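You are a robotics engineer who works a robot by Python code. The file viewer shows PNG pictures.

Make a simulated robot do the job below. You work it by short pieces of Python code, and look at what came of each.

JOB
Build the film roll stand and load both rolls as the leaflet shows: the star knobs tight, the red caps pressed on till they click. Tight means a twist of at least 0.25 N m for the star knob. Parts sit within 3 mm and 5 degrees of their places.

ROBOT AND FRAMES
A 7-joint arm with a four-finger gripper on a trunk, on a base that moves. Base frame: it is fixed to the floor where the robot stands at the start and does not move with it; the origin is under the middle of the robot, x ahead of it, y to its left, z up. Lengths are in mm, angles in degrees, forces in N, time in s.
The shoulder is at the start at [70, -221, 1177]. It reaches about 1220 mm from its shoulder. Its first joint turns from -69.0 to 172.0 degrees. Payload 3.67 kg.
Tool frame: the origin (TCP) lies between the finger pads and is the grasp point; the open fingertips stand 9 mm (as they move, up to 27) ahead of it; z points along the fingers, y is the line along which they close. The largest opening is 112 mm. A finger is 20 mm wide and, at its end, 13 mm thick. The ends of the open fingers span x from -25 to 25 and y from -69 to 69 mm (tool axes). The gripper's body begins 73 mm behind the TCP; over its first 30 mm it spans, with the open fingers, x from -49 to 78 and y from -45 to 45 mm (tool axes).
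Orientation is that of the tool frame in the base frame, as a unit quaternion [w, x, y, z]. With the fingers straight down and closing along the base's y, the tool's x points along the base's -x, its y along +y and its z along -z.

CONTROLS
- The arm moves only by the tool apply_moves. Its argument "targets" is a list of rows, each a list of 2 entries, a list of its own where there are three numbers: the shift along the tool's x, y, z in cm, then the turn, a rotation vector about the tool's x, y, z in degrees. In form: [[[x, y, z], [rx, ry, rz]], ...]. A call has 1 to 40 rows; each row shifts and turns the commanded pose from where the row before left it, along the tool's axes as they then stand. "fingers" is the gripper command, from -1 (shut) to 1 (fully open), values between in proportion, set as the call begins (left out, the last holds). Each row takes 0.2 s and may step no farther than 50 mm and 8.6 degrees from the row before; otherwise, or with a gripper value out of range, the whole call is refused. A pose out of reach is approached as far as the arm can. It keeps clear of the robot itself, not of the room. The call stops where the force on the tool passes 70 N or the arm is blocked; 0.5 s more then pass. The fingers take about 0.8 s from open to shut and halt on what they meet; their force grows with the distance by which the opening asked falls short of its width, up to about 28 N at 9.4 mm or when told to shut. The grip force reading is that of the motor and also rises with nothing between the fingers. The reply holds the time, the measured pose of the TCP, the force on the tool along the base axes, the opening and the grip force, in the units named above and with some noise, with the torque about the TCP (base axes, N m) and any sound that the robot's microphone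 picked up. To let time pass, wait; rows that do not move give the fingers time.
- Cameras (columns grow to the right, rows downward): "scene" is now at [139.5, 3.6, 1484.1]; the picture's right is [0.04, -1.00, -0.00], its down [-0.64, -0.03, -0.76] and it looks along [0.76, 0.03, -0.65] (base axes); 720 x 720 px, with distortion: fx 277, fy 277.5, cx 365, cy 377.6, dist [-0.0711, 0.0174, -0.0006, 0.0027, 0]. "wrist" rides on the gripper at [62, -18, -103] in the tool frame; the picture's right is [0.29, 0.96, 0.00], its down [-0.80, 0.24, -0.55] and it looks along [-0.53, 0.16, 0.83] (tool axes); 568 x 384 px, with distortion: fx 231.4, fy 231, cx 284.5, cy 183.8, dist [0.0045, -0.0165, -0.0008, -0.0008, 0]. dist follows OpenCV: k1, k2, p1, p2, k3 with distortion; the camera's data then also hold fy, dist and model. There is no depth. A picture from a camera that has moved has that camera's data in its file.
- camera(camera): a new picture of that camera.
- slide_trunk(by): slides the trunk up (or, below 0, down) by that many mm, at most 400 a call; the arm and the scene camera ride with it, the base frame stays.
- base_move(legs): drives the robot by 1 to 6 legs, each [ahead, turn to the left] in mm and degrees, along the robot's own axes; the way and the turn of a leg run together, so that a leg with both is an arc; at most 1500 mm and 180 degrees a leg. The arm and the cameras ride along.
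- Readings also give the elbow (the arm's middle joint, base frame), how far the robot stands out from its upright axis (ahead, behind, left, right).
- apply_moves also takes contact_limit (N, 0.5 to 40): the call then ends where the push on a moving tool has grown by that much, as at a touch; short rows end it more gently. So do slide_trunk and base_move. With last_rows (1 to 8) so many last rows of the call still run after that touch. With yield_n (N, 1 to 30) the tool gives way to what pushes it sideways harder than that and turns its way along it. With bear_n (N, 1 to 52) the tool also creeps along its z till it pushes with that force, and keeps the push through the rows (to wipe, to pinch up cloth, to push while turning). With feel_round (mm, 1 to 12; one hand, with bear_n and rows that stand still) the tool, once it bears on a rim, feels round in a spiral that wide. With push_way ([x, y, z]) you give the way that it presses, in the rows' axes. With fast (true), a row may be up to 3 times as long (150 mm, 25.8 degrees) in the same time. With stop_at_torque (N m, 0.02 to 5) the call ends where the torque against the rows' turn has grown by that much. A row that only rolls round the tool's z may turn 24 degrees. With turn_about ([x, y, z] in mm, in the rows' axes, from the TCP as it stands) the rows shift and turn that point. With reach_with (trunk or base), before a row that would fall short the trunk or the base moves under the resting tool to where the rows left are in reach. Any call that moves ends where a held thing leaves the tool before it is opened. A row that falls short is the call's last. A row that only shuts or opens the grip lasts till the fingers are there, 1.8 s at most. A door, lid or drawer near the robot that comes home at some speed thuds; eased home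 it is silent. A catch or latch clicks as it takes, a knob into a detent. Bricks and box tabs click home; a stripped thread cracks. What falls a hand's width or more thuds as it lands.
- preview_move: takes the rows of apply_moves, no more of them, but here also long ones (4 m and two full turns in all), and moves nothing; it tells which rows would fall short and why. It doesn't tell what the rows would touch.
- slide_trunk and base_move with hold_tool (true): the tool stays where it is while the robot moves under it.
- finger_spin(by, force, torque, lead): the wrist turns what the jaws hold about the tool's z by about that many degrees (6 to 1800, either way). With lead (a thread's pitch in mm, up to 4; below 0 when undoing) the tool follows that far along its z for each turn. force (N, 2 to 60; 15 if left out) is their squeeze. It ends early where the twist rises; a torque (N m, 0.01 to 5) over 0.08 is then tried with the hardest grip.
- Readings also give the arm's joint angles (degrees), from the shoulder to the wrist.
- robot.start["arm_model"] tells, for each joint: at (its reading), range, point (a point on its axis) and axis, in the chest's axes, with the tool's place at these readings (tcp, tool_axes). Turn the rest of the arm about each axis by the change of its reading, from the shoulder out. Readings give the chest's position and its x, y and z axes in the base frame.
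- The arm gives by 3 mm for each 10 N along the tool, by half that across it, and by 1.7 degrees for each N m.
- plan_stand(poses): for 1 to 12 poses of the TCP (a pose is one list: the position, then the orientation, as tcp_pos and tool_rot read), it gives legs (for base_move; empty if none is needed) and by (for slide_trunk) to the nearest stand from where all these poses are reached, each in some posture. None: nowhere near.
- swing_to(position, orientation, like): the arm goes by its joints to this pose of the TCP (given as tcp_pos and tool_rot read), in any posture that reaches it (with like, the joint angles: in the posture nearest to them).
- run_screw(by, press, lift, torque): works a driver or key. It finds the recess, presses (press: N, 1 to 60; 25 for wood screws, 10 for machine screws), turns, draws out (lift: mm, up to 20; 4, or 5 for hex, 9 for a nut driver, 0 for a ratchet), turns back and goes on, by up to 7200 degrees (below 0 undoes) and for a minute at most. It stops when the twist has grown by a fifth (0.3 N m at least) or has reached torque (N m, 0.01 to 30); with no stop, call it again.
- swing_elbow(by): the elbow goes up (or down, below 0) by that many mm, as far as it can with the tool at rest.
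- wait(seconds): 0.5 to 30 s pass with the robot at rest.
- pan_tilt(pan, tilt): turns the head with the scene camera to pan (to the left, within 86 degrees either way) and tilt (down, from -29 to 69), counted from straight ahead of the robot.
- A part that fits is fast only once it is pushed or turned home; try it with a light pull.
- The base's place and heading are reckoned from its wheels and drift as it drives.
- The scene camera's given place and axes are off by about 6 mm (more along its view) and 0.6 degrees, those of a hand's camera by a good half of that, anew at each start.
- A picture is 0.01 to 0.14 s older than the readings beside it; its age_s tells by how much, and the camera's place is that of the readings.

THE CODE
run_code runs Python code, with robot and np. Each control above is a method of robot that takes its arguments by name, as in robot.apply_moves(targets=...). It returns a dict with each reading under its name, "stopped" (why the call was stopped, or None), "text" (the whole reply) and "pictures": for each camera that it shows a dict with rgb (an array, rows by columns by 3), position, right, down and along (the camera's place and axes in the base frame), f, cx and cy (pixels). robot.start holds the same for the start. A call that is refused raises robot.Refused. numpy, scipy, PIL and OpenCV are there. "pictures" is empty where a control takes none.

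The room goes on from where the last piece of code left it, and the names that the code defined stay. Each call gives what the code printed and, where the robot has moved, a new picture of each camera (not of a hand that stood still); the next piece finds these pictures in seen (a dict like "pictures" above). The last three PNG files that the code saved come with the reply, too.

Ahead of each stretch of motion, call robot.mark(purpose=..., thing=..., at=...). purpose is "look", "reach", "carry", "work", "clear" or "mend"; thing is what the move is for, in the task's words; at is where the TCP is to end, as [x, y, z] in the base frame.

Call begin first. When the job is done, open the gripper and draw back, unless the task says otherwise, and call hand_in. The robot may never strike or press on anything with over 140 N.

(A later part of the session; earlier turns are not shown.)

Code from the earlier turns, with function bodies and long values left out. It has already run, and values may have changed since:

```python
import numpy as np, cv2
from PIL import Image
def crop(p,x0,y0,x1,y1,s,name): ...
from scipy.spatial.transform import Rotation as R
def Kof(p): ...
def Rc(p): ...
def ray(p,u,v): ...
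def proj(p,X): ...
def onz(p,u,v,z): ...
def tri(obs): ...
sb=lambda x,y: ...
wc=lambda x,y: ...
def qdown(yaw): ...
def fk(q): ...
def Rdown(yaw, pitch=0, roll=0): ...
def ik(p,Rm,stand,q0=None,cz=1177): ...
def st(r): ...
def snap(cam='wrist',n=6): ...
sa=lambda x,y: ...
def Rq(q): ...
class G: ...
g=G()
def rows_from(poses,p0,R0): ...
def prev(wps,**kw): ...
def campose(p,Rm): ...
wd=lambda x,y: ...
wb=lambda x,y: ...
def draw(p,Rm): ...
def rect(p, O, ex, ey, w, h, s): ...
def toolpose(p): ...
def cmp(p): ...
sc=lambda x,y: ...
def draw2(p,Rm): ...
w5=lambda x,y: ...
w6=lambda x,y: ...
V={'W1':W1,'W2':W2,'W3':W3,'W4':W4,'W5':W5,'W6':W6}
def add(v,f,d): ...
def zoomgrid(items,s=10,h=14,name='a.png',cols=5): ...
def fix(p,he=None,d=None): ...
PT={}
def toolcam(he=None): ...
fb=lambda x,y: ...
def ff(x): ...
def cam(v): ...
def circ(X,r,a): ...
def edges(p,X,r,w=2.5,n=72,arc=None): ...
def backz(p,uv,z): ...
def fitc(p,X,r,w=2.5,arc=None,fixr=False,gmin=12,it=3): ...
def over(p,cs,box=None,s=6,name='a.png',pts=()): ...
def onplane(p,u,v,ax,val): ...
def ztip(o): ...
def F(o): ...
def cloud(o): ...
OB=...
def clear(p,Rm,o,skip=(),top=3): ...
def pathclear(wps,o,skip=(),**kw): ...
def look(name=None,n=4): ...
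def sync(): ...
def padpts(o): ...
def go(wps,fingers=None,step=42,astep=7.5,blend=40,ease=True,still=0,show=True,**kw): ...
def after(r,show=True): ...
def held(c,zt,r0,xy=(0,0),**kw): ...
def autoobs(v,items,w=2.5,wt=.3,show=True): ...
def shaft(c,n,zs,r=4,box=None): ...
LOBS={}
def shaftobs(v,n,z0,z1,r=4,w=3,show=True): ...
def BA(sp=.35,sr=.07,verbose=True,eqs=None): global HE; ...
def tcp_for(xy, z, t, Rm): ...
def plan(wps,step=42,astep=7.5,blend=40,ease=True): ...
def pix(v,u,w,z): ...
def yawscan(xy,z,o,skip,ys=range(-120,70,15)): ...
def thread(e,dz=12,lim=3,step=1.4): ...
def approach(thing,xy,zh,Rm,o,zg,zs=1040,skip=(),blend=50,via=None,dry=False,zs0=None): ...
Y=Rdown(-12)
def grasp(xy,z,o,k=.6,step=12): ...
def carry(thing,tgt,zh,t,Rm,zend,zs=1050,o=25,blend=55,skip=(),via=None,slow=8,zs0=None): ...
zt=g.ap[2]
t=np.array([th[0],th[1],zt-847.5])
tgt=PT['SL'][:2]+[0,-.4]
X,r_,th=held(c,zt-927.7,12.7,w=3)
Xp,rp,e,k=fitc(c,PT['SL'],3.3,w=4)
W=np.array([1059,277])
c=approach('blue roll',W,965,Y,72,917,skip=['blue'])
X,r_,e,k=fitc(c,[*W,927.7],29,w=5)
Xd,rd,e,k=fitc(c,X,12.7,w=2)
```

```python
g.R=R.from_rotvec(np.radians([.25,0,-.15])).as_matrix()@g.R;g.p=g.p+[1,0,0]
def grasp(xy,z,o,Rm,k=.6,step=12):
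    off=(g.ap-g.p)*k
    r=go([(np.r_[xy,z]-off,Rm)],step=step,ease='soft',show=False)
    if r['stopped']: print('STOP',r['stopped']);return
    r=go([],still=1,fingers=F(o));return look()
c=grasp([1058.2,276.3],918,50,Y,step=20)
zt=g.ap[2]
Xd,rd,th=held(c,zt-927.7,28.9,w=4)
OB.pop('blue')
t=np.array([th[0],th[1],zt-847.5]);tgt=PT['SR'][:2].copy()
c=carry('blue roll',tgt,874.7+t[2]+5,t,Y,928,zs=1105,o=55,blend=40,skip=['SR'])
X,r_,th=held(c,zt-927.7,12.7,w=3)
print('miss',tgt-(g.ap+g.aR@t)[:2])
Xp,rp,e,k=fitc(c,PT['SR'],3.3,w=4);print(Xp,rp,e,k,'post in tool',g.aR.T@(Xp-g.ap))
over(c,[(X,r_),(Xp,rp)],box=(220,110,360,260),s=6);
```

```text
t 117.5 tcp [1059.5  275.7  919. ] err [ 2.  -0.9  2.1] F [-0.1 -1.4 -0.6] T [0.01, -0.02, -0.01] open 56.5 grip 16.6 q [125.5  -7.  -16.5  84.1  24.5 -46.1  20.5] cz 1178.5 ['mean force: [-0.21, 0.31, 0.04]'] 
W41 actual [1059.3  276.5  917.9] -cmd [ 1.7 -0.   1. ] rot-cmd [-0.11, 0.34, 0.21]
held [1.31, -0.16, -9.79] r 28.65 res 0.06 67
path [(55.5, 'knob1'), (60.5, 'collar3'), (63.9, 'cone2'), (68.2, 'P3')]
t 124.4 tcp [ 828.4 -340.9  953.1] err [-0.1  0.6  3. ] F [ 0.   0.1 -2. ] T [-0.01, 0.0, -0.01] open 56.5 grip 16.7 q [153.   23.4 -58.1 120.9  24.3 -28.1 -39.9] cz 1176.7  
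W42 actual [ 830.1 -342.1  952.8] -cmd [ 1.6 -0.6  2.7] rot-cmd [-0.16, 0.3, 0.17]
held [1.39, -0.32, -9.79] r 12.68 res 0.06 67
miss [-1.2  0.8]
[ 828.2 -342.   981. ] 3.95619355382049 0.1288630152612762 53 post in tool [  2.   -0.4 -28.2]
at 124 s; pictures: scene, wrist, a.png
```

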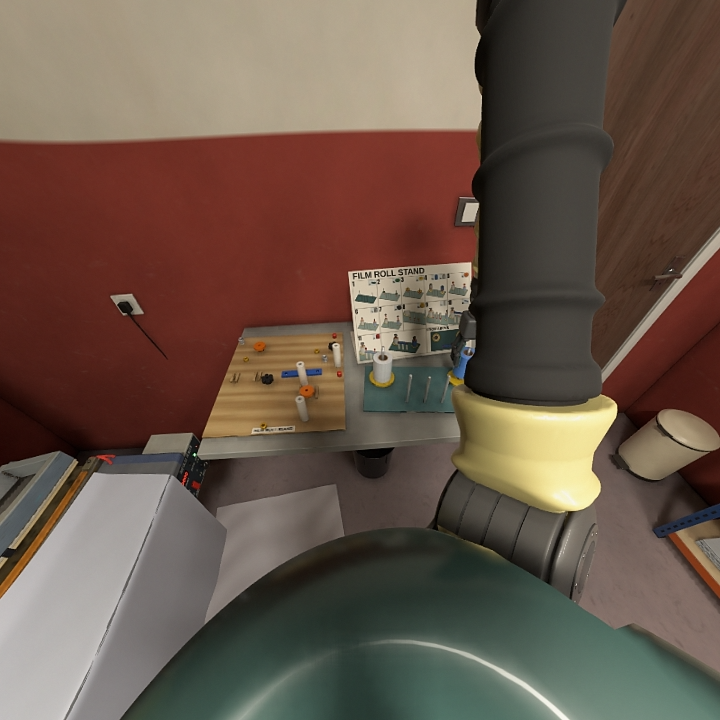

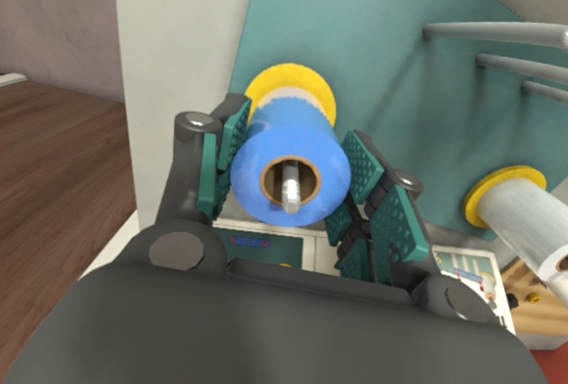

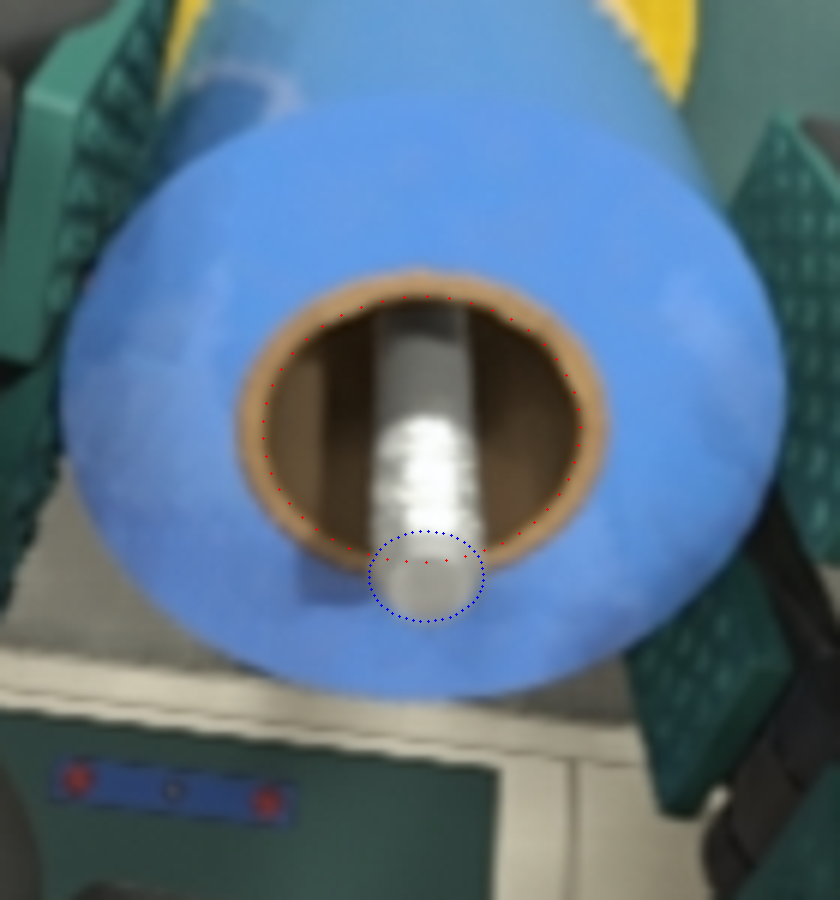

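```python
r=thread([0,0],31,lim=4,step=1.8)
c=look();zb=g.ap[2]-t[2];print('roll bottom z',zb)
if zb<861:
    robot.mark(purpose='clear',thing='blue roll',at=[*tgt,1040])
    r=go([],still=1,fingers=F(72))
    c=look();X,r_,e,k=fitc(c,[*tgt,938.5],12.7);print(X,r_,e,k)
    OB['blueS']=[*PT['SR'][:2],29,939]
# cone's shape from the earlier pictures
ims=[over(cam(v),[(PT['cone1'],21),(PT['cone1']-[0,0,8],21),([*PT['cone1'][:2],847.5],10)],s=7,name=None) for v in['W9','W37']]
Image.fromarray(ims[0]).save('a.png')
over(cam('W29'),[([1154,283.4,868.5],21),([1154,283.4,860.5],21),([1154,283.4,847.5],10)],s=8,name='b.png');
```

```text
t 126.0 tcp [ 828.8 -339.9  945.5] err [ 0.3  1.6 -1.2] F [ 0.3 -0.6  0. ] T [0.0, -0.04, 0.0] open 56.5 grip 16.2 q [152.8  24.  -57.8 120.9  24.4 -27.4 -39.9] cz 1176.6 ["stopped in row 6: the force on the tool changed by as much as was asked; the commanded pose now lies on the row's line, as far along as the tool got"] 
W43 actual [ 828.2 -341.9  946.7] -cmd [-0.3 -0.4 -0. ] rot-cmd [-0.13, 0.3, 0.16]
roll bottom z 876.2498847235705
at 126 s; pictures: scene, wrist, a.png, b.png
```

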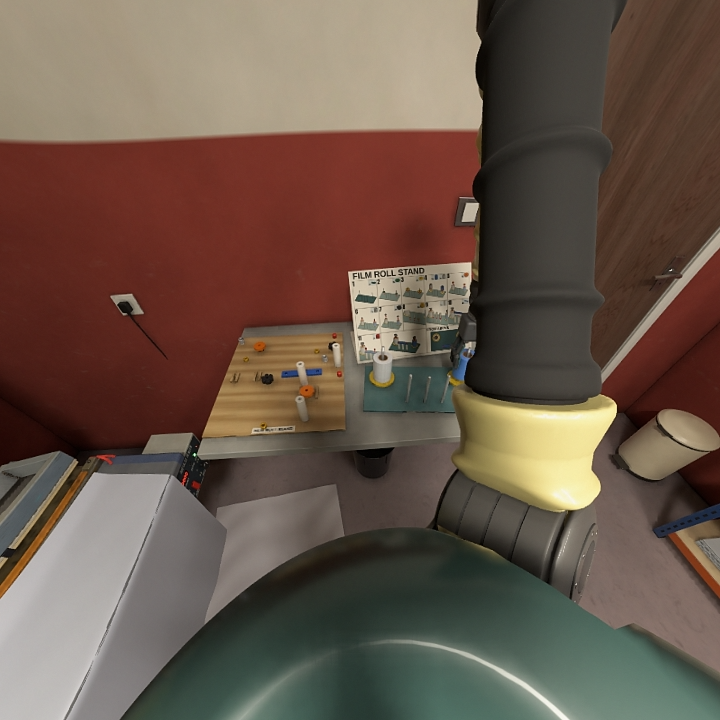

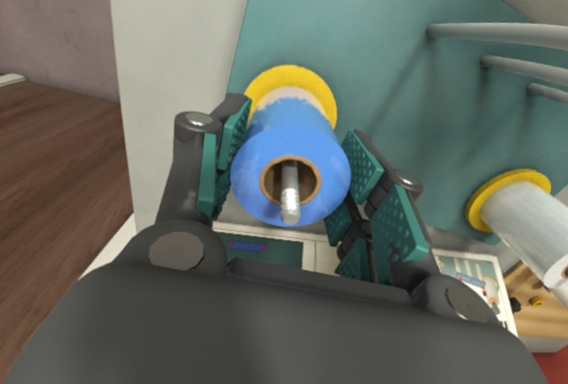

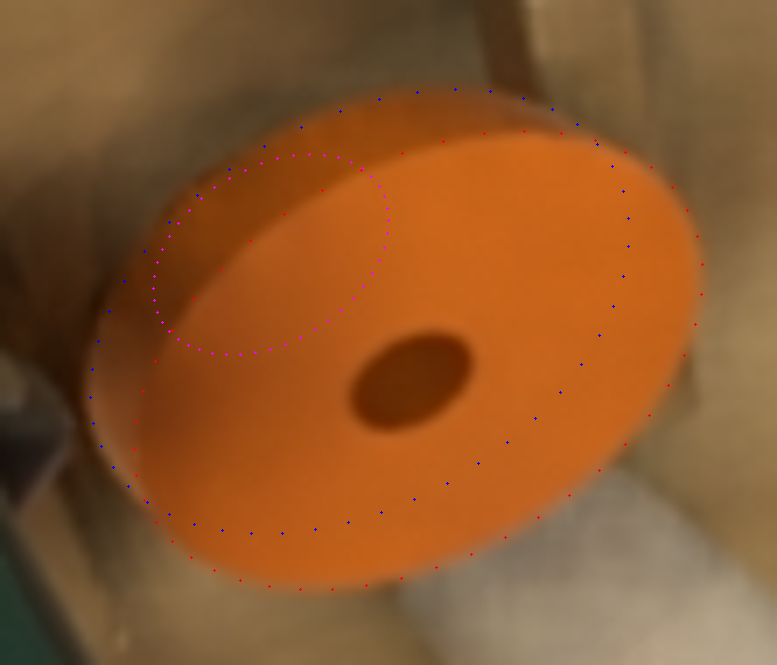

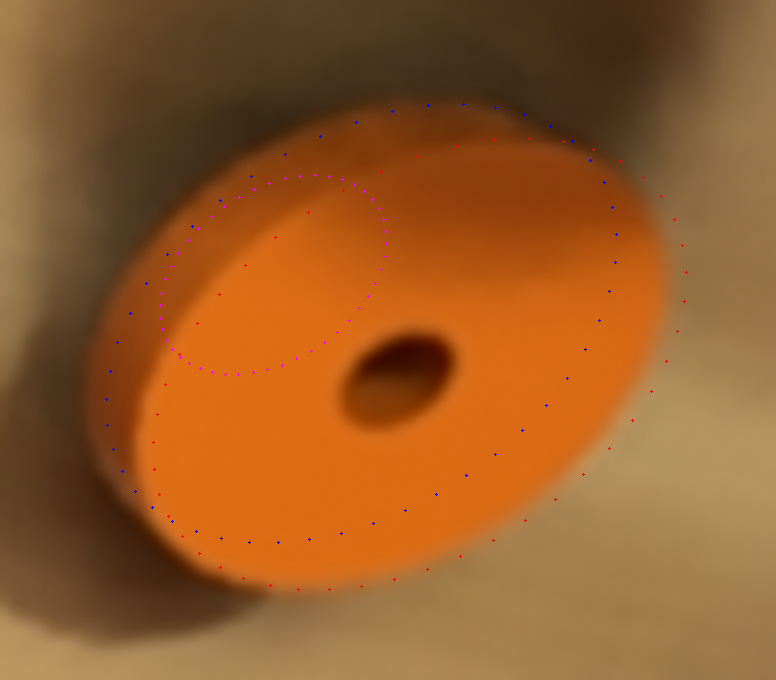

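```python
X,r_,th=held(c,zt-927.7,12.7,w=3)
Xp,rp,e,k=fitc(c,PT['SR']-[0,0,.7],3.9,w=4);print(Xp,rp,e,k,'post in tool',g.aR.T@(Xp-g.ap))
Xf,rf,e,k=fitc(c,[*Xp[:2],g.ap[2]-t[2]-17-2],40,w=4,arc=(95,275));print('flange',Xf,rf,e,k,g.aR.T@(Xf-g.ap))
Xb,rb,e,k=fitc(c,g.ap+g.aR@t,28.9,w=3,arc=(135,235),fixr=True);print('roll bottom',Xb,rb,e,k,g.aR.T@(Xb-g.ap))
over(c,[(X,r_),(Xp,rp),(Xf,rf),(Xb,rb)],box=(225,55,360,235),s=6);
c38=cam('W38');ap,aR=toolpose(V['W38'])
Xf2,rf,e,k=fitc(c38,[*PT['SL'][:2],857],40,w=4,arc=(95,275));print('white: flange',Xf2,rf,e,k,aR.T@(Xf2-ap))
Xb2,rb,e,k=fitc(c38,[*PT['SL'][:2],859],28.9,w=3,arc=(135,235),fixr=True);print('roll bottom',Xb2,rb,e,k,aR.T@(Xb2-ap))
```

```text
held [1.39, -0.31, -9.79] r 12.68 res 0.05 67
[ 827.4 -342.   980.3] 3.941960375315066 0.04964641829839933 52 post in tool [  0.9  -0.4 -33.7]
flange [ 827.4 -342.4  857.2] 40.45068634776081 0.10325716713344235 67 [ 0.2 -0.4 89.4]
roll bottom [ 827.1 -341.9  876.3] 28.89989001916456 0.04295224369260886 72 [ 0.7 -0.1 70.4]
white: flange [ 895.6 -101.4  857. ] 40.31747487656551 0.12702967090798012 61 [ 0.2  0.  71.8]
roll bottom [ 895.3 -102.1  859. ] 28.89990407434093 0.06388809056694633 72 [ 0.4 -0.7 69.8]
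at 126 s; pictures: a.png
```

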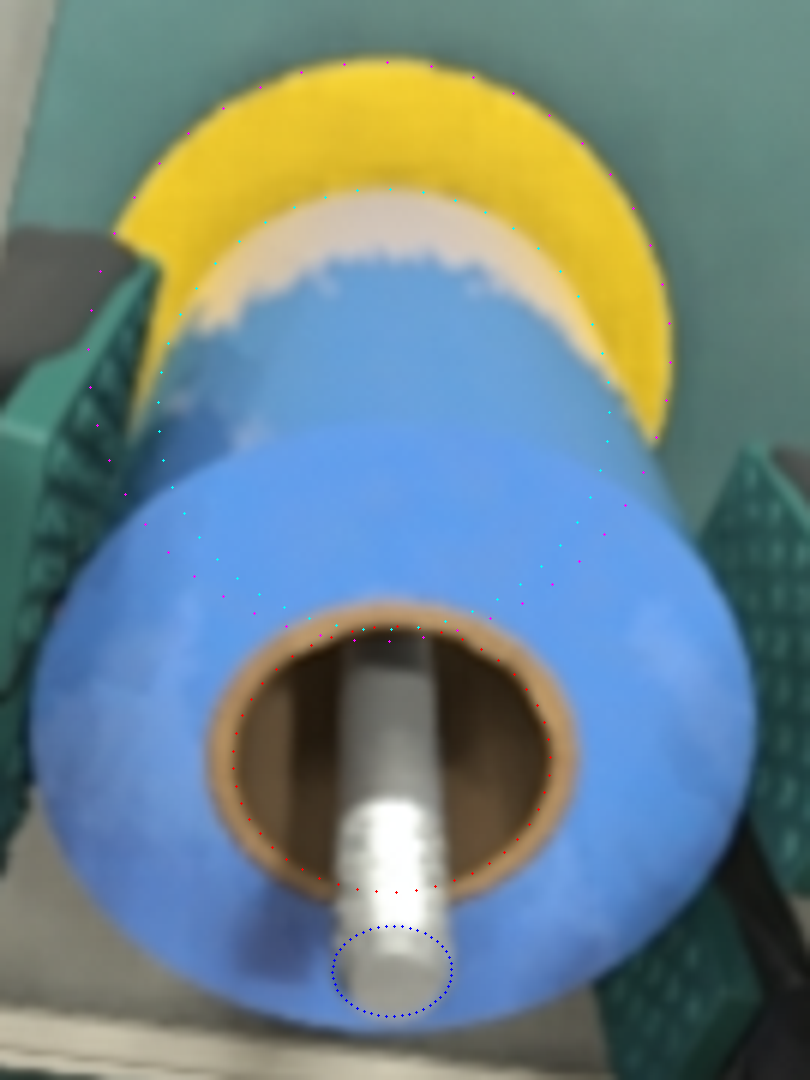

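```python
robot.mark(purpose='carry',thing='blue roll',at=[*tgt,929])
r=go([(g.p+[.8,-.8,.3],None),(g.p+[.8,-.8,-22],None)],step=1.6,ease=False,blend=.2,contact_limit=4)
c=look();zb=g.ap[2]-t[2];print('roll bottom z',zb)
if zb<861.5:
    robot.mark(purpose='clear',thing='blue roll',at=[*tgt,1040])
    r=go([],still=1,fingers=F(72))
    c=look();X,r_,e,k=fitc(c,[*tgt,938.5],12.7);print(X,r_,e,k)
    OB['blueS']=[*PT['SR'][:2],29,939]
```

```text
t 129.2 tcp [ 830.6 -341.9  931.2] err [1.3 0.4 1.2] F [-0.4 -0.9 -0.3] T [0.0, 0.01, 0.0] open 56.5 grip 16.1 q [152.1  25.6 -57.  120.6  24.4 -25.8 -39.9] cz 1176.7 ["stopped in row 13: the force on the tool changed by as much as was asked; the commanded pose now lies on the row's line, as far along as the tool got"] 
W44 actual [ 830.8 -342.5  930. ] -cmd [ 1.6 -0.3  0. ] rot-cmd [-0.05, 0.27, 0.22]
roll bottom z 859.5868453292171
t 129.9 tcp [ 830.6 -343.7  931.2] err [ 1.3 -1.4  1.2] F [0.1 0.  0.4] T [0.02, 0.0, -0.02] open 72.1 grip 0.1 q [152.1  25.6 -57.  120.6  24.4 -25.8 -40. ] cz 1176.7 ['mean force: [0.04, -0.07, -0.37]'] 
W45 actual [ 828.4 -344.   929.8] -cmd [-0.8 -1.8 -0.2] rot-cmd [-0.04, 0.43, 0.22]
[ 828.  -342.1  938.5] 13.616646686289627 0.1700492232425317 46
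at 130 s; pictures: scene, wrist
```

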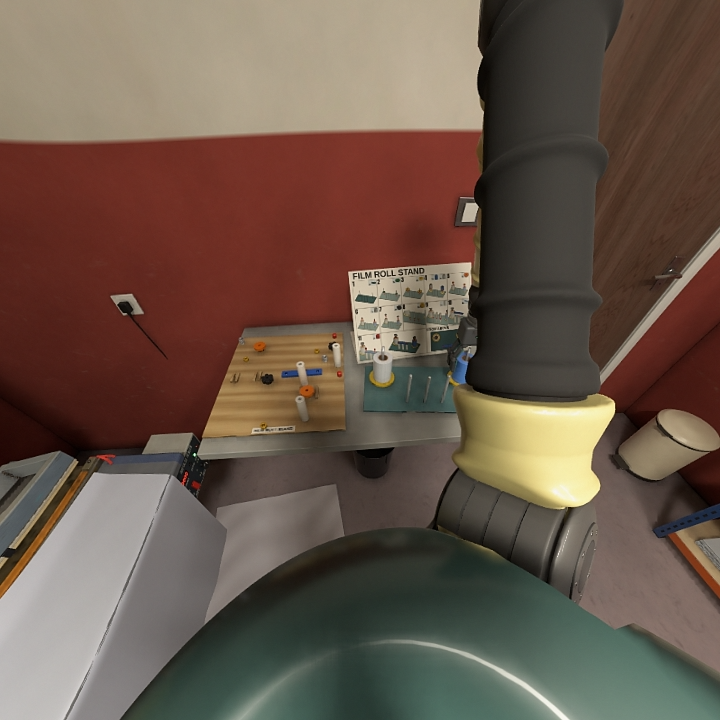

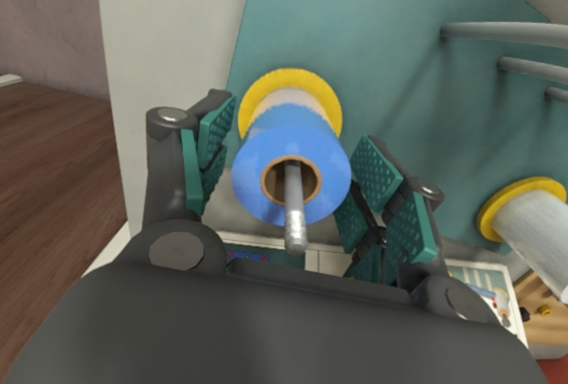

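```python
crop(V['W37'],480,80,568,190,9,'a.png');crop(V['W2'],195,90,270,160,12,'b.png');crop(V['W25'],440,70,540,150,10,'c.png')
yawscan([888.5,137.2],886.5,52,['cone1'],range(-45,50,10))
```

```text
[(-45, (-6.0, 'roller2')), (-35, (-0.3, 'roller2')), (-25, (4.8, 'roller2')), (-15, (9.1, 'roller2')), (-5, (14.4, 'roller2')), (5, (20.0, 'roller2')), (15, (14.7, 'roller2')), (25, (9.3, 'roller2')), (35, (5.0, 'roller2')), (45, (-0.0, 'roller2'))]
at 130 s; pictures: a.png, b.png, c.png
```

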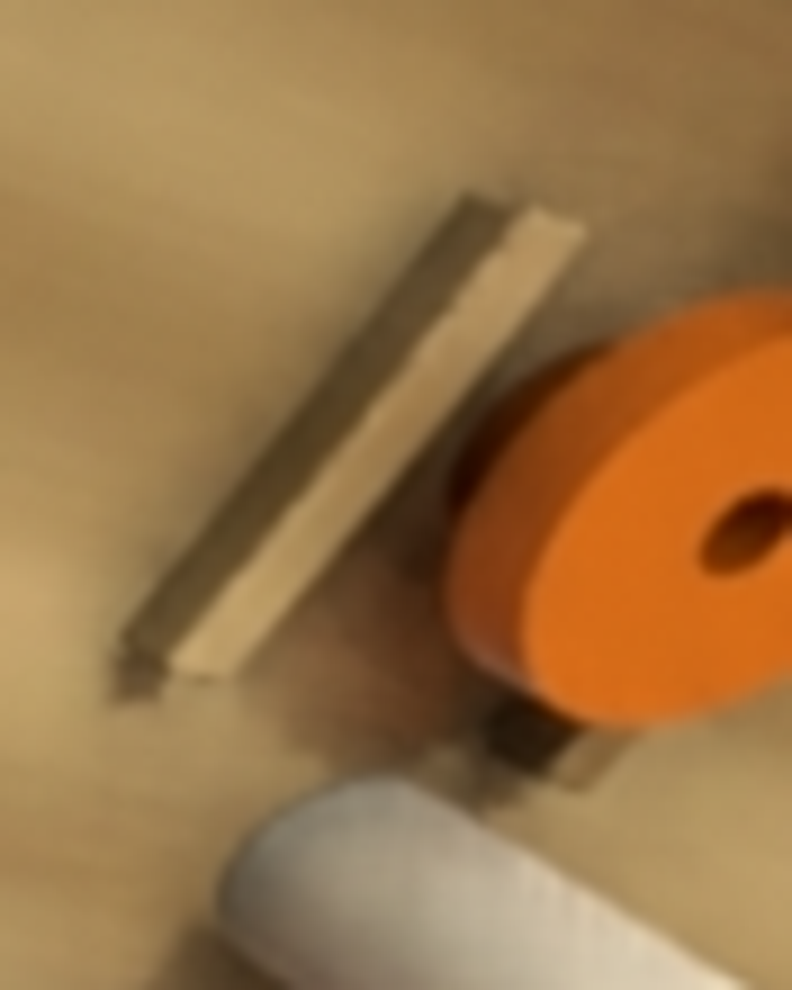

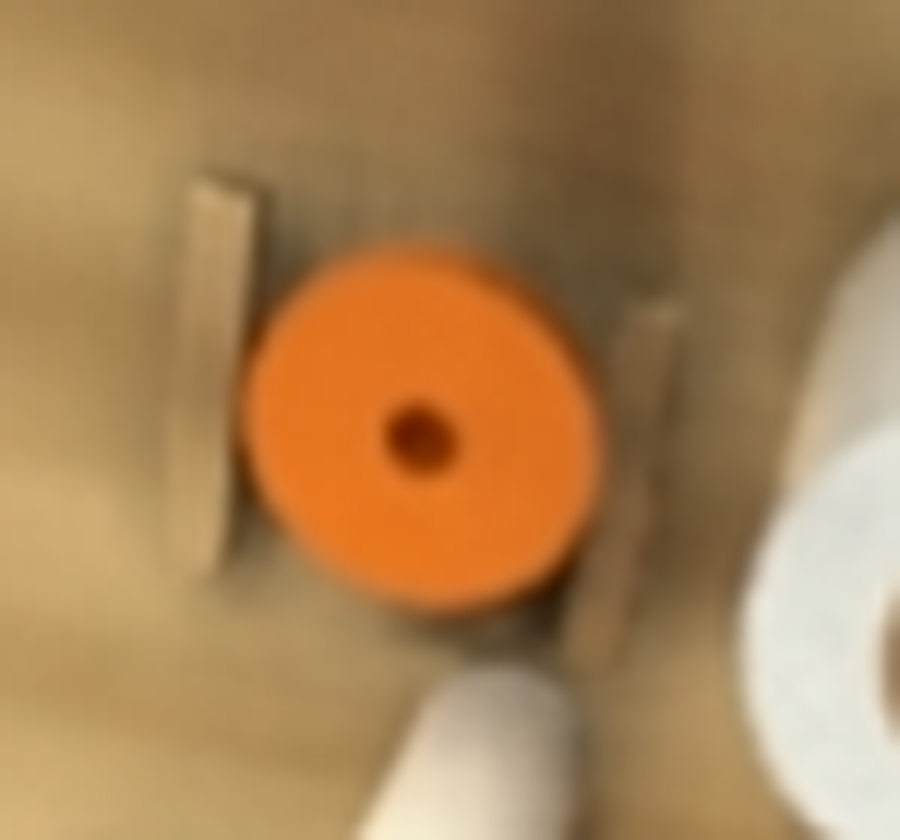

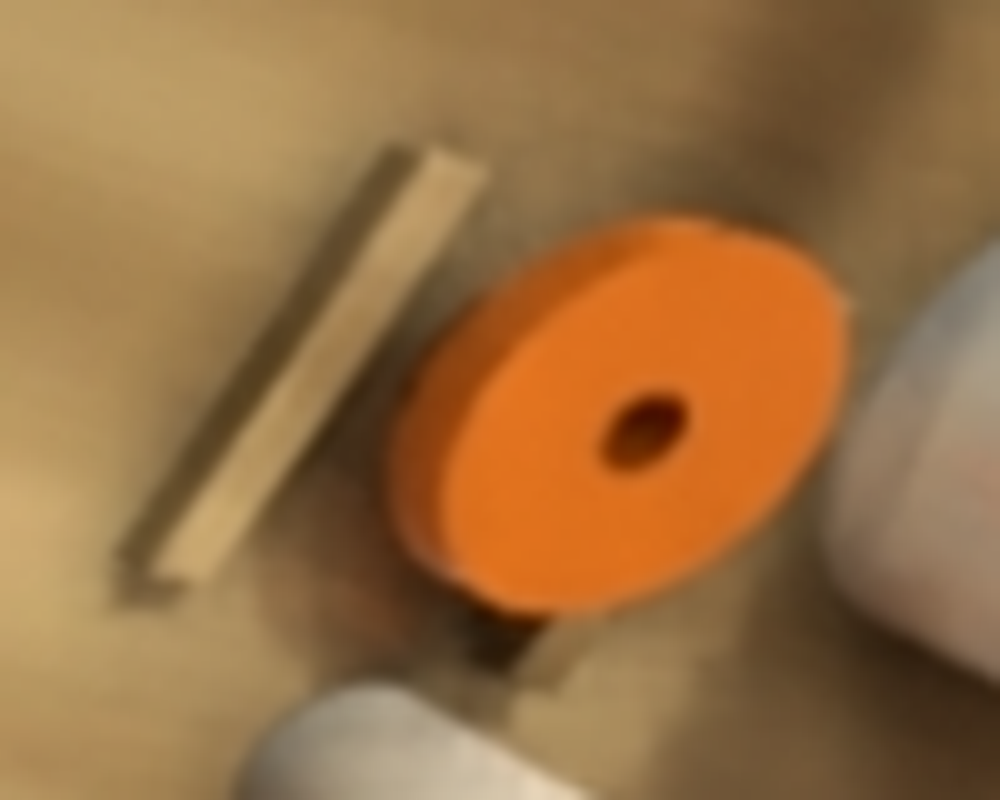

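```python
QLOG=[]
def look(name=None,n=4):
    p=snap('wrist',n);name=name or 'W%d'%(len(V)+1);V[name]=p;g.v=name;g.ap,g.aR=toolpose(p)
    QLOG.append(dict(v=name,q=np.array(g.r['joint angles']),cmd=g.p.copy(),cmdR=g.R.copy(),mp=g.mp.copy(),ap=g.ap.copy(),aR=g.aR.copy(),ch=np.array(g.r['chest position'])))
    print(name,'actual',g.ap,'-cmd',g.ap-g.p,'rot-cmd',np.round(np.degrees(R.from_matrix(g.aR@g.R.T).as_rotvec()),2).tolist())
    return cam(name)
Y=Rdown(3);W=np.array([889,137.5])
c=approach('orange cone',W,908,Y,54,886.5,skip=['cone1'])
X,r_,e,k=fitc(c,[*W,868.5],4.6,w=5);print(X,r_,e,k,'in tool',g.aR.T@(X-g.ap))
over(c,[(X,r_),(X,21)],box=(200,70,380,220),s=5);
```

```text
path [(6.7, 'blueS'), (28.5, 'SR'), (29.0, 'roller2'), (35.9, 'SL')] at grasp [(19.1, 'roller2'), (34.8, 'roller1'), (50.4, 'bar0')]
t 131.3 tcp [ 837.  -303.4 1041.4] err [2.9 0.2 1.4] F [-0.4 -0.1 -1. ] T [0.06, -0.01, 0.01] open 54.4 grip 0.1 q [155.2  11.4 -58.3 122.4  22.6 -36.2 -35. ] cz 1178.1 ['stopped in row 6: the held thing left the tool; the commanded pose is now the measured one'] 
W46 actual [ 837.4 -304.1 1042.3] -cmd [ 3.4 -0.4  2.3] rot-cmd [-1.86, 0.21, -2.79]
Traceback (most recent call last):
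  File "code57", line 10, in <module>
    X,r_,e,k=fitc(c,[*W,868.5],4.6,w=5);print(X,r_,e,k,'in tool',g.aR.T@(X-g.ap))
             ~~~~^^^^^^^^^^^^^^^^^^^^^^
  File "code20", line 47, in fitc
    e,gm=edges(p,X,r,w if i==0 else min(w,1.5),arc=arc);e=e[gm>gmin];B=backz(p,e,X[2])[:,:2];px=np.linalg.norm(X-p['position'])/p['f']
                                                                       ~~~~~^^^^^^^^^^
  File "code20", line 42, in backz
    x=cv2.undistortPointsIter(np.array(uv,float).reshape(-1,1,2),Kof(p),np.array(p['dist'],float),None,None,(3,50,1e-9))[:,0]
      ~~~~~~~~~~~~~~~~~~~~~~~^^^^^^^^^^^^^^^^^^^^^^^^^^^^^^^^^^^^^^^^^^^^^^^^^^^^^^^^^^^^^^^^^^^^^^^^^^^^^^^^^^^^^^^^^^^
cv2.error: OpenCV(4.12.0) /io/opencv/modules/calib3d/src/undistort.dispatch.cpp:347: error: (-215:Assertion failed) CV_IS_MAT(_src) && CV_IS_MAT(_dst) && (_src->rows == 1 || _src->cols == 1) && (_dst->rows == 1 || _dst->cols == 1) && _src->cols + _src->rows - 1 == _dst->rows + _dst->cols - 1 && (CV_MAT_TYPE(_src->type) == CV_32FC2 || CV_MAT_TYPE(_src->type) == CV_64FC2) && (CV_MAT_TYPE(_dst->type) == CV_32FC2 || CV_MAT_TYPE(_dst->type) == CV_64FC2) in function 'cvUndistortPointsInternal'
at 131 s; pictures: scene, wrist
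```

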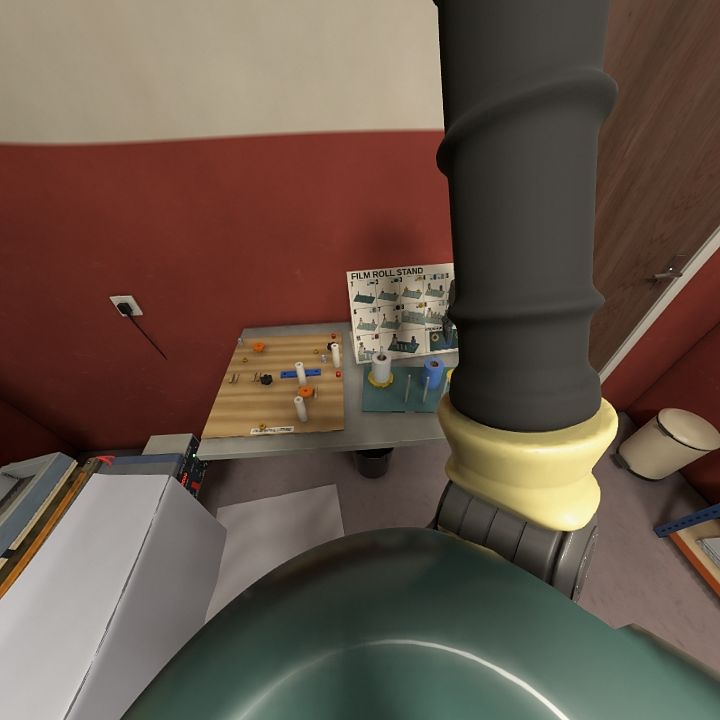

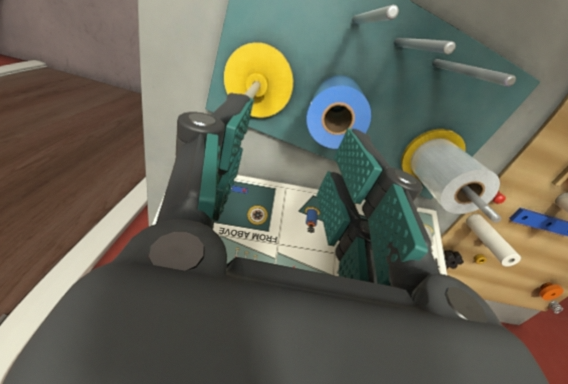

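```python
print(g.r['text'])
g.p,g.R=(g.ap+g.mp)/2,g.aR.copy()
c=cam('W46')
over(c,[(PT[n],3.3) for n in['P1','P2','P3','SL','SR']]+[([*PT['SR'][:2],858],40),([*PT['SL'][:2],858],40),([*PT['SL'][:2],939],29),(PT['roller3'],12)],box=(200,0,568,280),s=3,pts=[PT['plFL'],PT['plBL']]);
B0=onz(c,339,118,930.7);X,r_,e,k=fitc(c,B0,12.7,w=4);print(X,r_,e,k);X2,r2,e,k=fitc(c,X,28.9,w=3);print(X2,r2,e,k)
for n,a,b in [('P3',865,940),('P2',865,935),('P1',865,930)]:shaftobs('W46',n,a,b);LOBS.pop(('W46',n))
```

```text
time: 131.3
tcp_pos: [837.0, -303.4, 1041.4]
tool_rot: [-0.002, 0.093, 0.996, -0.016]
ft_force: [-0.4, -0.1, -1.0]
ft_torque: [0.06, -0.01, 0.01]
opening: 54.4
grip_force: 0.1
joint angles: [155.2, 11.4, -58.3, 122.4, 22.6, -36.2, -35.0]
elbow: [607.8, -63.9, 1626.5]
joints allow a turn about the tool's z of: [250.0, -170.0]
trunk travel left (down, up): [-626.0, 214.0]
robot x, y, heading: [174.0, 94.0, 30.1]
stands out: [432.0, 280.0, 300.0, 738.0]
chest position: [175.8, 85.0, 1178.1]
chest axes: [[0.8621, 0.5067, 0.0022], [-0.5067, 0.8621, 0.0071], [0.0017, -0.0072, 1.0]]
head pan, tilt: [-45.1, 45.0]
stopped in row 6: the held thing left the tool; the commanded pose is now the measured one
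[ 838.3 -260.9  930.7] 12.8633420296439 0.1970402382978138 72
[ 838.1 -261.   930.7] 29.18300732604475 0.29732744391028376 62
W46 P3 off -0.15 sd 0.06 width 8.54 d [0.1 0. ]
W46 P2 off -1.21 sd 0.07 width 8.36 d [1.2 0.1]
W46 P1 off -1.54 sd 0.04 width 8.14 d [ 1.5 -0.1]
at 131 s; pictures: a.png
```

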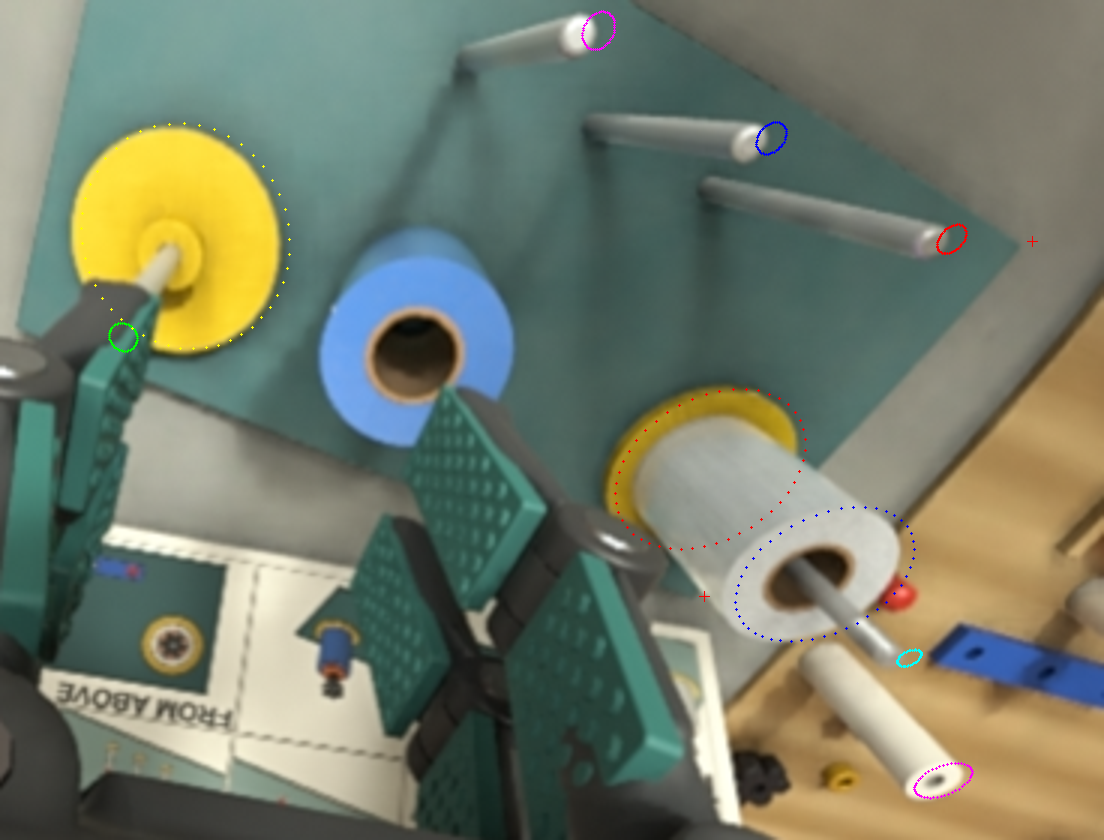

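```python
robot.mark(purpose='mend',thing='blue roll',at=[838,-261,921])
r=robot.wait(seconds=1.0);after(r);print(r['text'])
c=look()
over(c,[(PT[n],3.3) for n in['P1','P2','P3','SL','SR']]+[([*PT['SR'][:2],858],40),([*PT['SL'][:2],858],40),([*PT['SL'][:2],939],29),(PT['roller3'],12)],box=(200,0,568,280),s=3,pts=[PT['plFL'],PT['plBL']]);
Sx=snap('scene',2);crop(Sx,345,325,475,425,8,'b.png')
```

```text
t 132.3 tcp [ 834.5 -295.1 1046.3] err [-2.7  8.6  4.5] F [0.1 0.6 1. ] T [-0.06, -0.02, 0.01] open 54.4 grip 0.1 q [155.1  11.4 -58.2 122.3  22.6 -36.1 -34.9] cz 1177.4 ['mean force: [-0.11, 0.16, -0.05]'] 
time: 132.3
tcp_pos: [834.5, -295.1, 1046.3]
tool_rot: [0.001, 0.092, 0.995, -0.022]
ft_force: [0.1, 0.6, 1.0]
mean force: [-0.11, 0.16, -0.05]
ft_torque: [-0.06, -0.02, 0.01]
opening: 54.4
grip_force: 0.1
joint angles: [155.1, 11.4, -58.2, 122.3, 22.6, -36.1, -34.9]
elbow: [610.4, -63.8, 1626.8]
trunk travel left (down, up): [-626.0, 214.0]
robot x, y, heading: [174.0, 94.0, 30.1]
stands out: [436.0, 280.0, 300.0, 726.0]
chest position: [172.0, 95.6, 1177.4]
chest axes: [[0.8623, 0.5063, 0.0], [-0.5063, 0.8623, -0.0017], [-0.0008, 0.0015, 1.0]]
head pan, tilt: [-45.0, 45.0]
W47 actual [ 836.1 -294.7 1046.2] -cmd [-1.1  9.   4.4] rot-cmd [-0.51, -0.14, -0.06]
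at 132 s; pictures: scene, wrist, a.png, b.png
```

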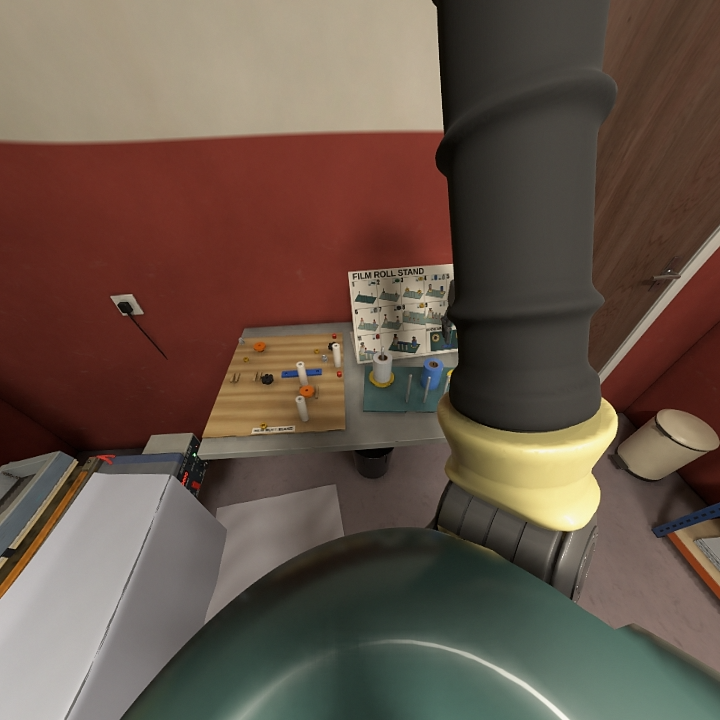

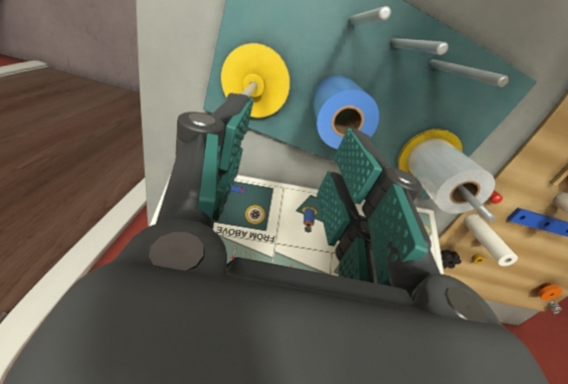

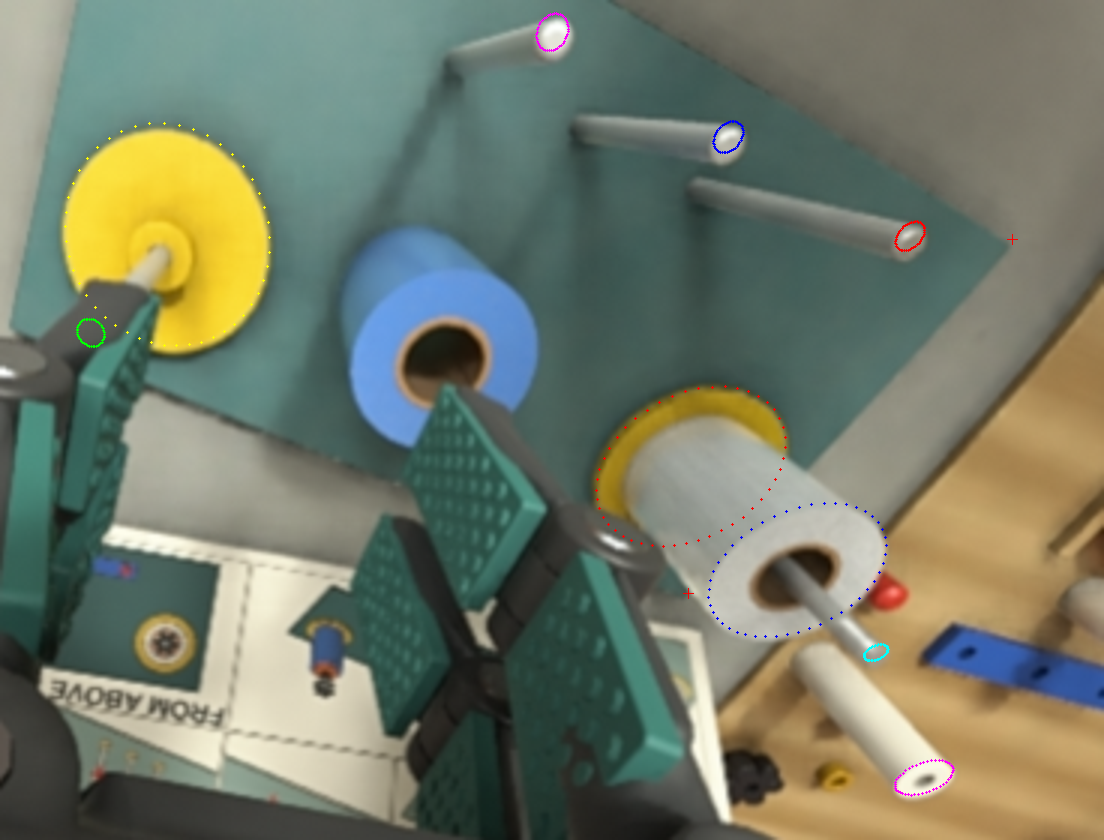

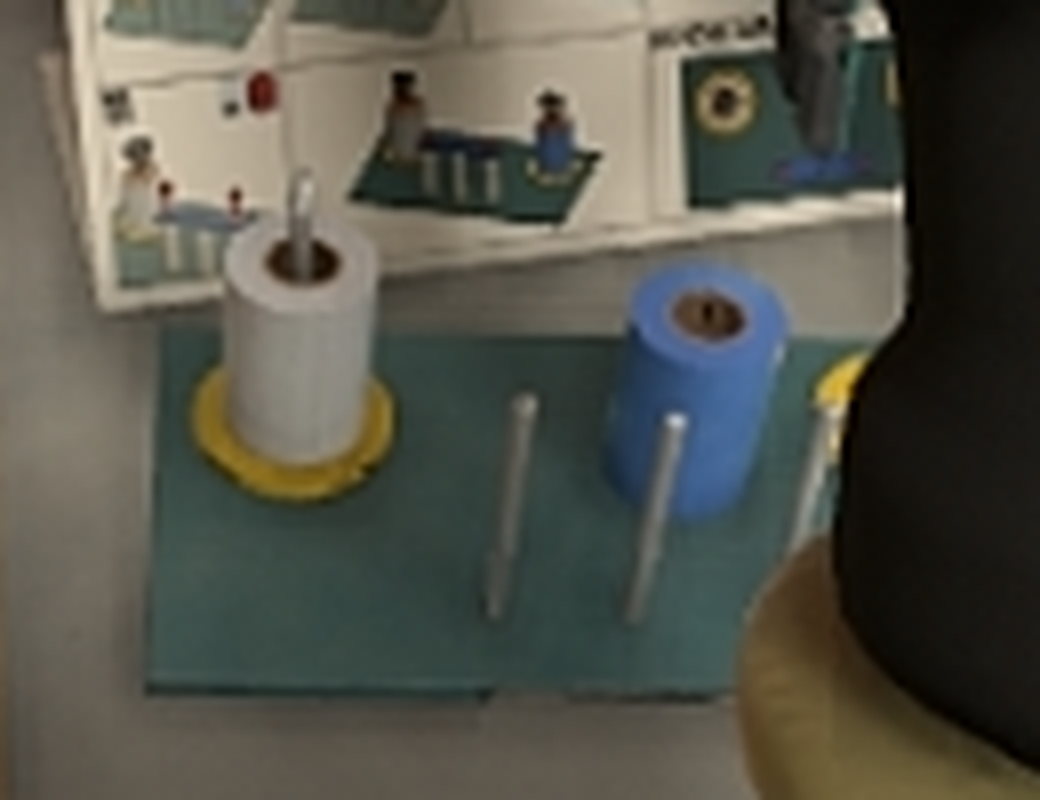

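```python
r=robot.wait(seconds=2.0);after(r);print(r['chest position'],r['chest axes'])
c=look()
X,r_,e,k=fitc(c,onz(c,346,120,930.7),12.7,w=5);print(X,r_,e,k);X2,r2,e,k=fitc(c,X,28.9,w=3);print(X2,r2,e,k)
over(c,[(X,r_),(X2,r2),([*X[:2],850.7],28.9)],box=(290,55,400,165),s=8);
for n,a,b in [('P3',865,940),('P2',865,935),('P1',865,930)]:shaftobs(g.v,n,a,b)
```

```text
t 134.3 tcp [ 834.3 -296.7 1043.2] err [-2.9  7.   1.4] F [0.  0.4 0.4] T [-0.01, -0.01, 0.0] open 54.4 grip 0.0 q [155.1  11.4 -58.2 122.3  22.6 -36.1 -34.9] cz 1178.7 ['mean force: [0.08, 0.09, 0.08]'] 
[173.7, 92.9, 1178.7] [[0.8624, 0.5063, -0.0001], [-0.5063, 0.8624, 0.0005], [0.0004, -0.0004, 1.0]]
W48 actual [ 836.6 -298.2 1044.6] -cmd [-0.6  5.6  2.8] rot-cmd [-0.41, -0.14, 0.03]
[ 838.9 -244.6  930.7] 12.584748028628814 0.0633905056272468 65
[ 839.  -244.6  930.7] 28.917481885290766 0.0581596590634863 66
W48 P3 off -0.24 sd 0.09 width 8.31 d [0.2 0.1]
W48 P2 off -0.73 sd 0.14 width 8.17 d [0.7 0. ]
W48 P1 off -0.83 sd 0.08 width 8.06 d [ 0.8 -0.1]
at 134 s; pictures: scene, wrist, a.png
```

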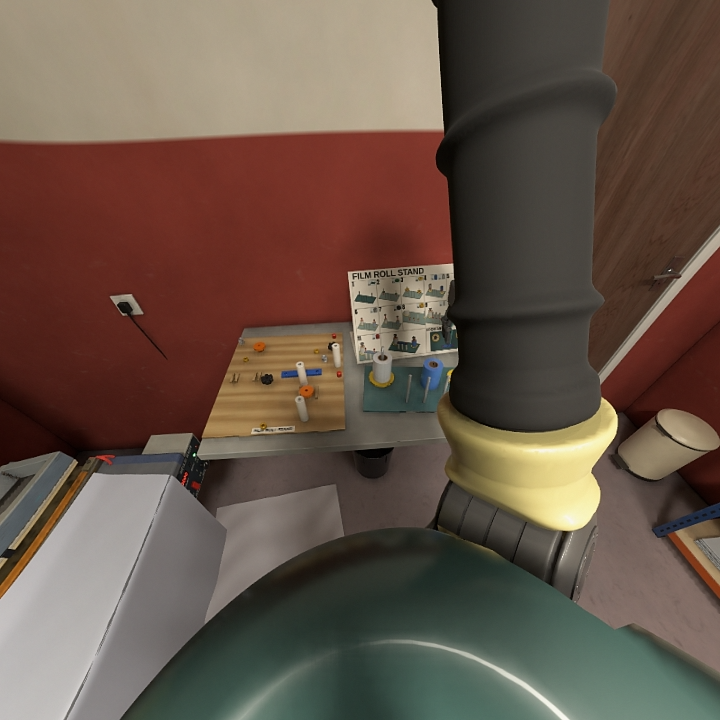

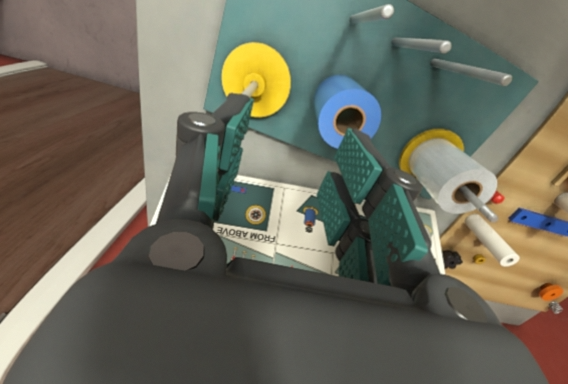

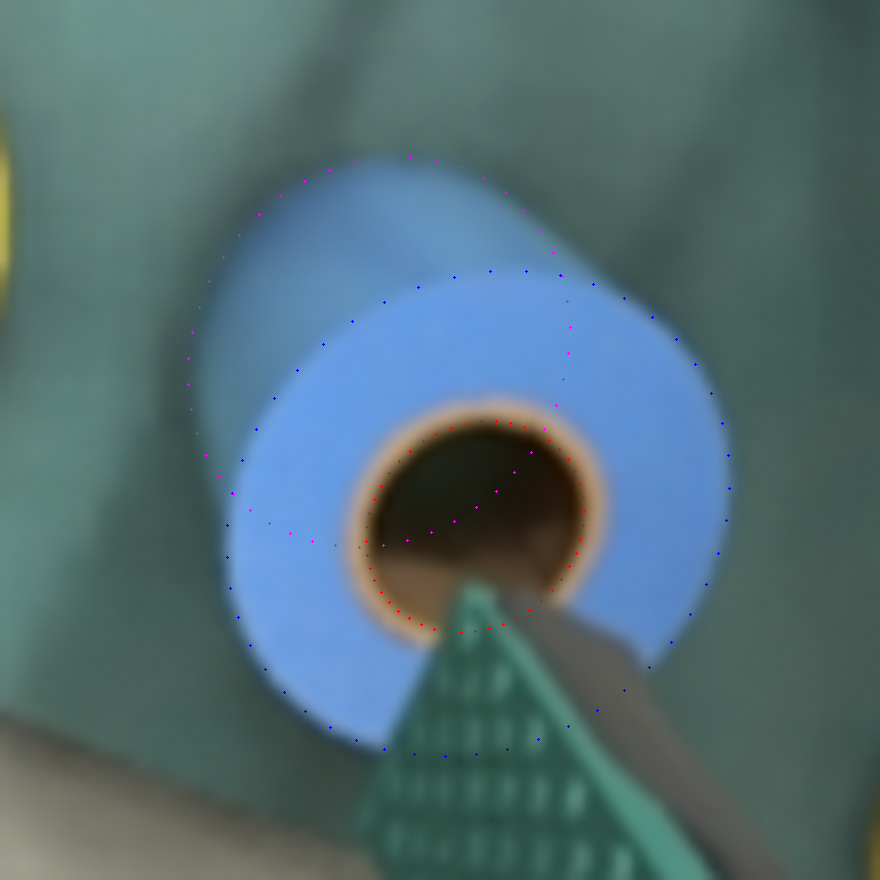

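```python
g.p,g.R=np.array([835.5,-297,1044.]),g.aR.copy();g.last=0
OB.pop('blueS')
def approach(thing,xy,zh,Rm,o,zg,zs=1040,skip=(),blend=50,via=None,dry=False,zs0=None):
    assert o>=g.last+9,'fingers would close on the part just set down'
    wp=[([*g.p[:2],max(zs0 or zs,g.p[2]+1)],None)]+(via or [])+[([*xy,zs],Rm),([*xy,zh],Rm)]
    pc=sorted(pathclear(wp,max(o,g.r['opening']),skip,blend=blend,ease='soft')+pathclear(wp,o,skip,blend=blend,ease='soft'))[:5];print('path',pc,'at grasp',clear([*xy,zg],Rm,o,skip))
    assert pc[0][0]>3,'path too tight'
    if dry: prev(wp,blend=blend,ease='soft');return
    robot.mark(purpose='reach',thing=thing,at=[float(xy[0]),float(xy[1]),float(zg)])
    r=go(wp,fingers=F(o),blend=blend,ease='soft');assert not r['stopped'];g.last=0;return look()
Y=Rdown(-12);W=np.array([838.5,-244.6]);print(clear([*W,921],Y,72))
wp=[([*W,1020],Y),([*W,965],Y)];print(pathclear(wp,72,ease='soft'))
robot.mark(purpose='mend',thing='blue roll',at=[*W,921])
r=go(wp,fingers=F(72),step=25,ease='soft');c=look()
X,r_,e,k=fitc(c,[*W,930.7],28.9,w=5);print(X,r_,e,k,'in tool',g.aR.T@(X-g.ap))
over(c,[(X,r_),(X,12.7)],box=(200,70,380,220),s=5);
```

```text
[(33.4, 'SR'), (40.3, 'P3'), (45.1, 'P2')]
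[(34.0, 'SR'), (47.1, 'P2'), (53.0, 'P3')]
t 136.6 tcp [ 840.6 -243.6  965.6] err [2.1 1.  0.6] F [-0.1  0.7 -0.1] T [0.0, -0.01, -0.01] open 72.0 grip 0.1 q [151.3  16.  -50.2 125.1  27.9 -27.8 -33.7] cz 1178.8  
W49 actual [ 839.4 -244.1  963.8] -cmd [ 0.9  0.5 -1.2] rot-cmd [0.27, 0.28, 0.08]
[ 837.7 -243.   930.7] 28.294760789251022 0.04773918387855147 71 in tool [ 1.7  0.6 33.1]
at 137 s; pictures: scene, wrist, a.png
```

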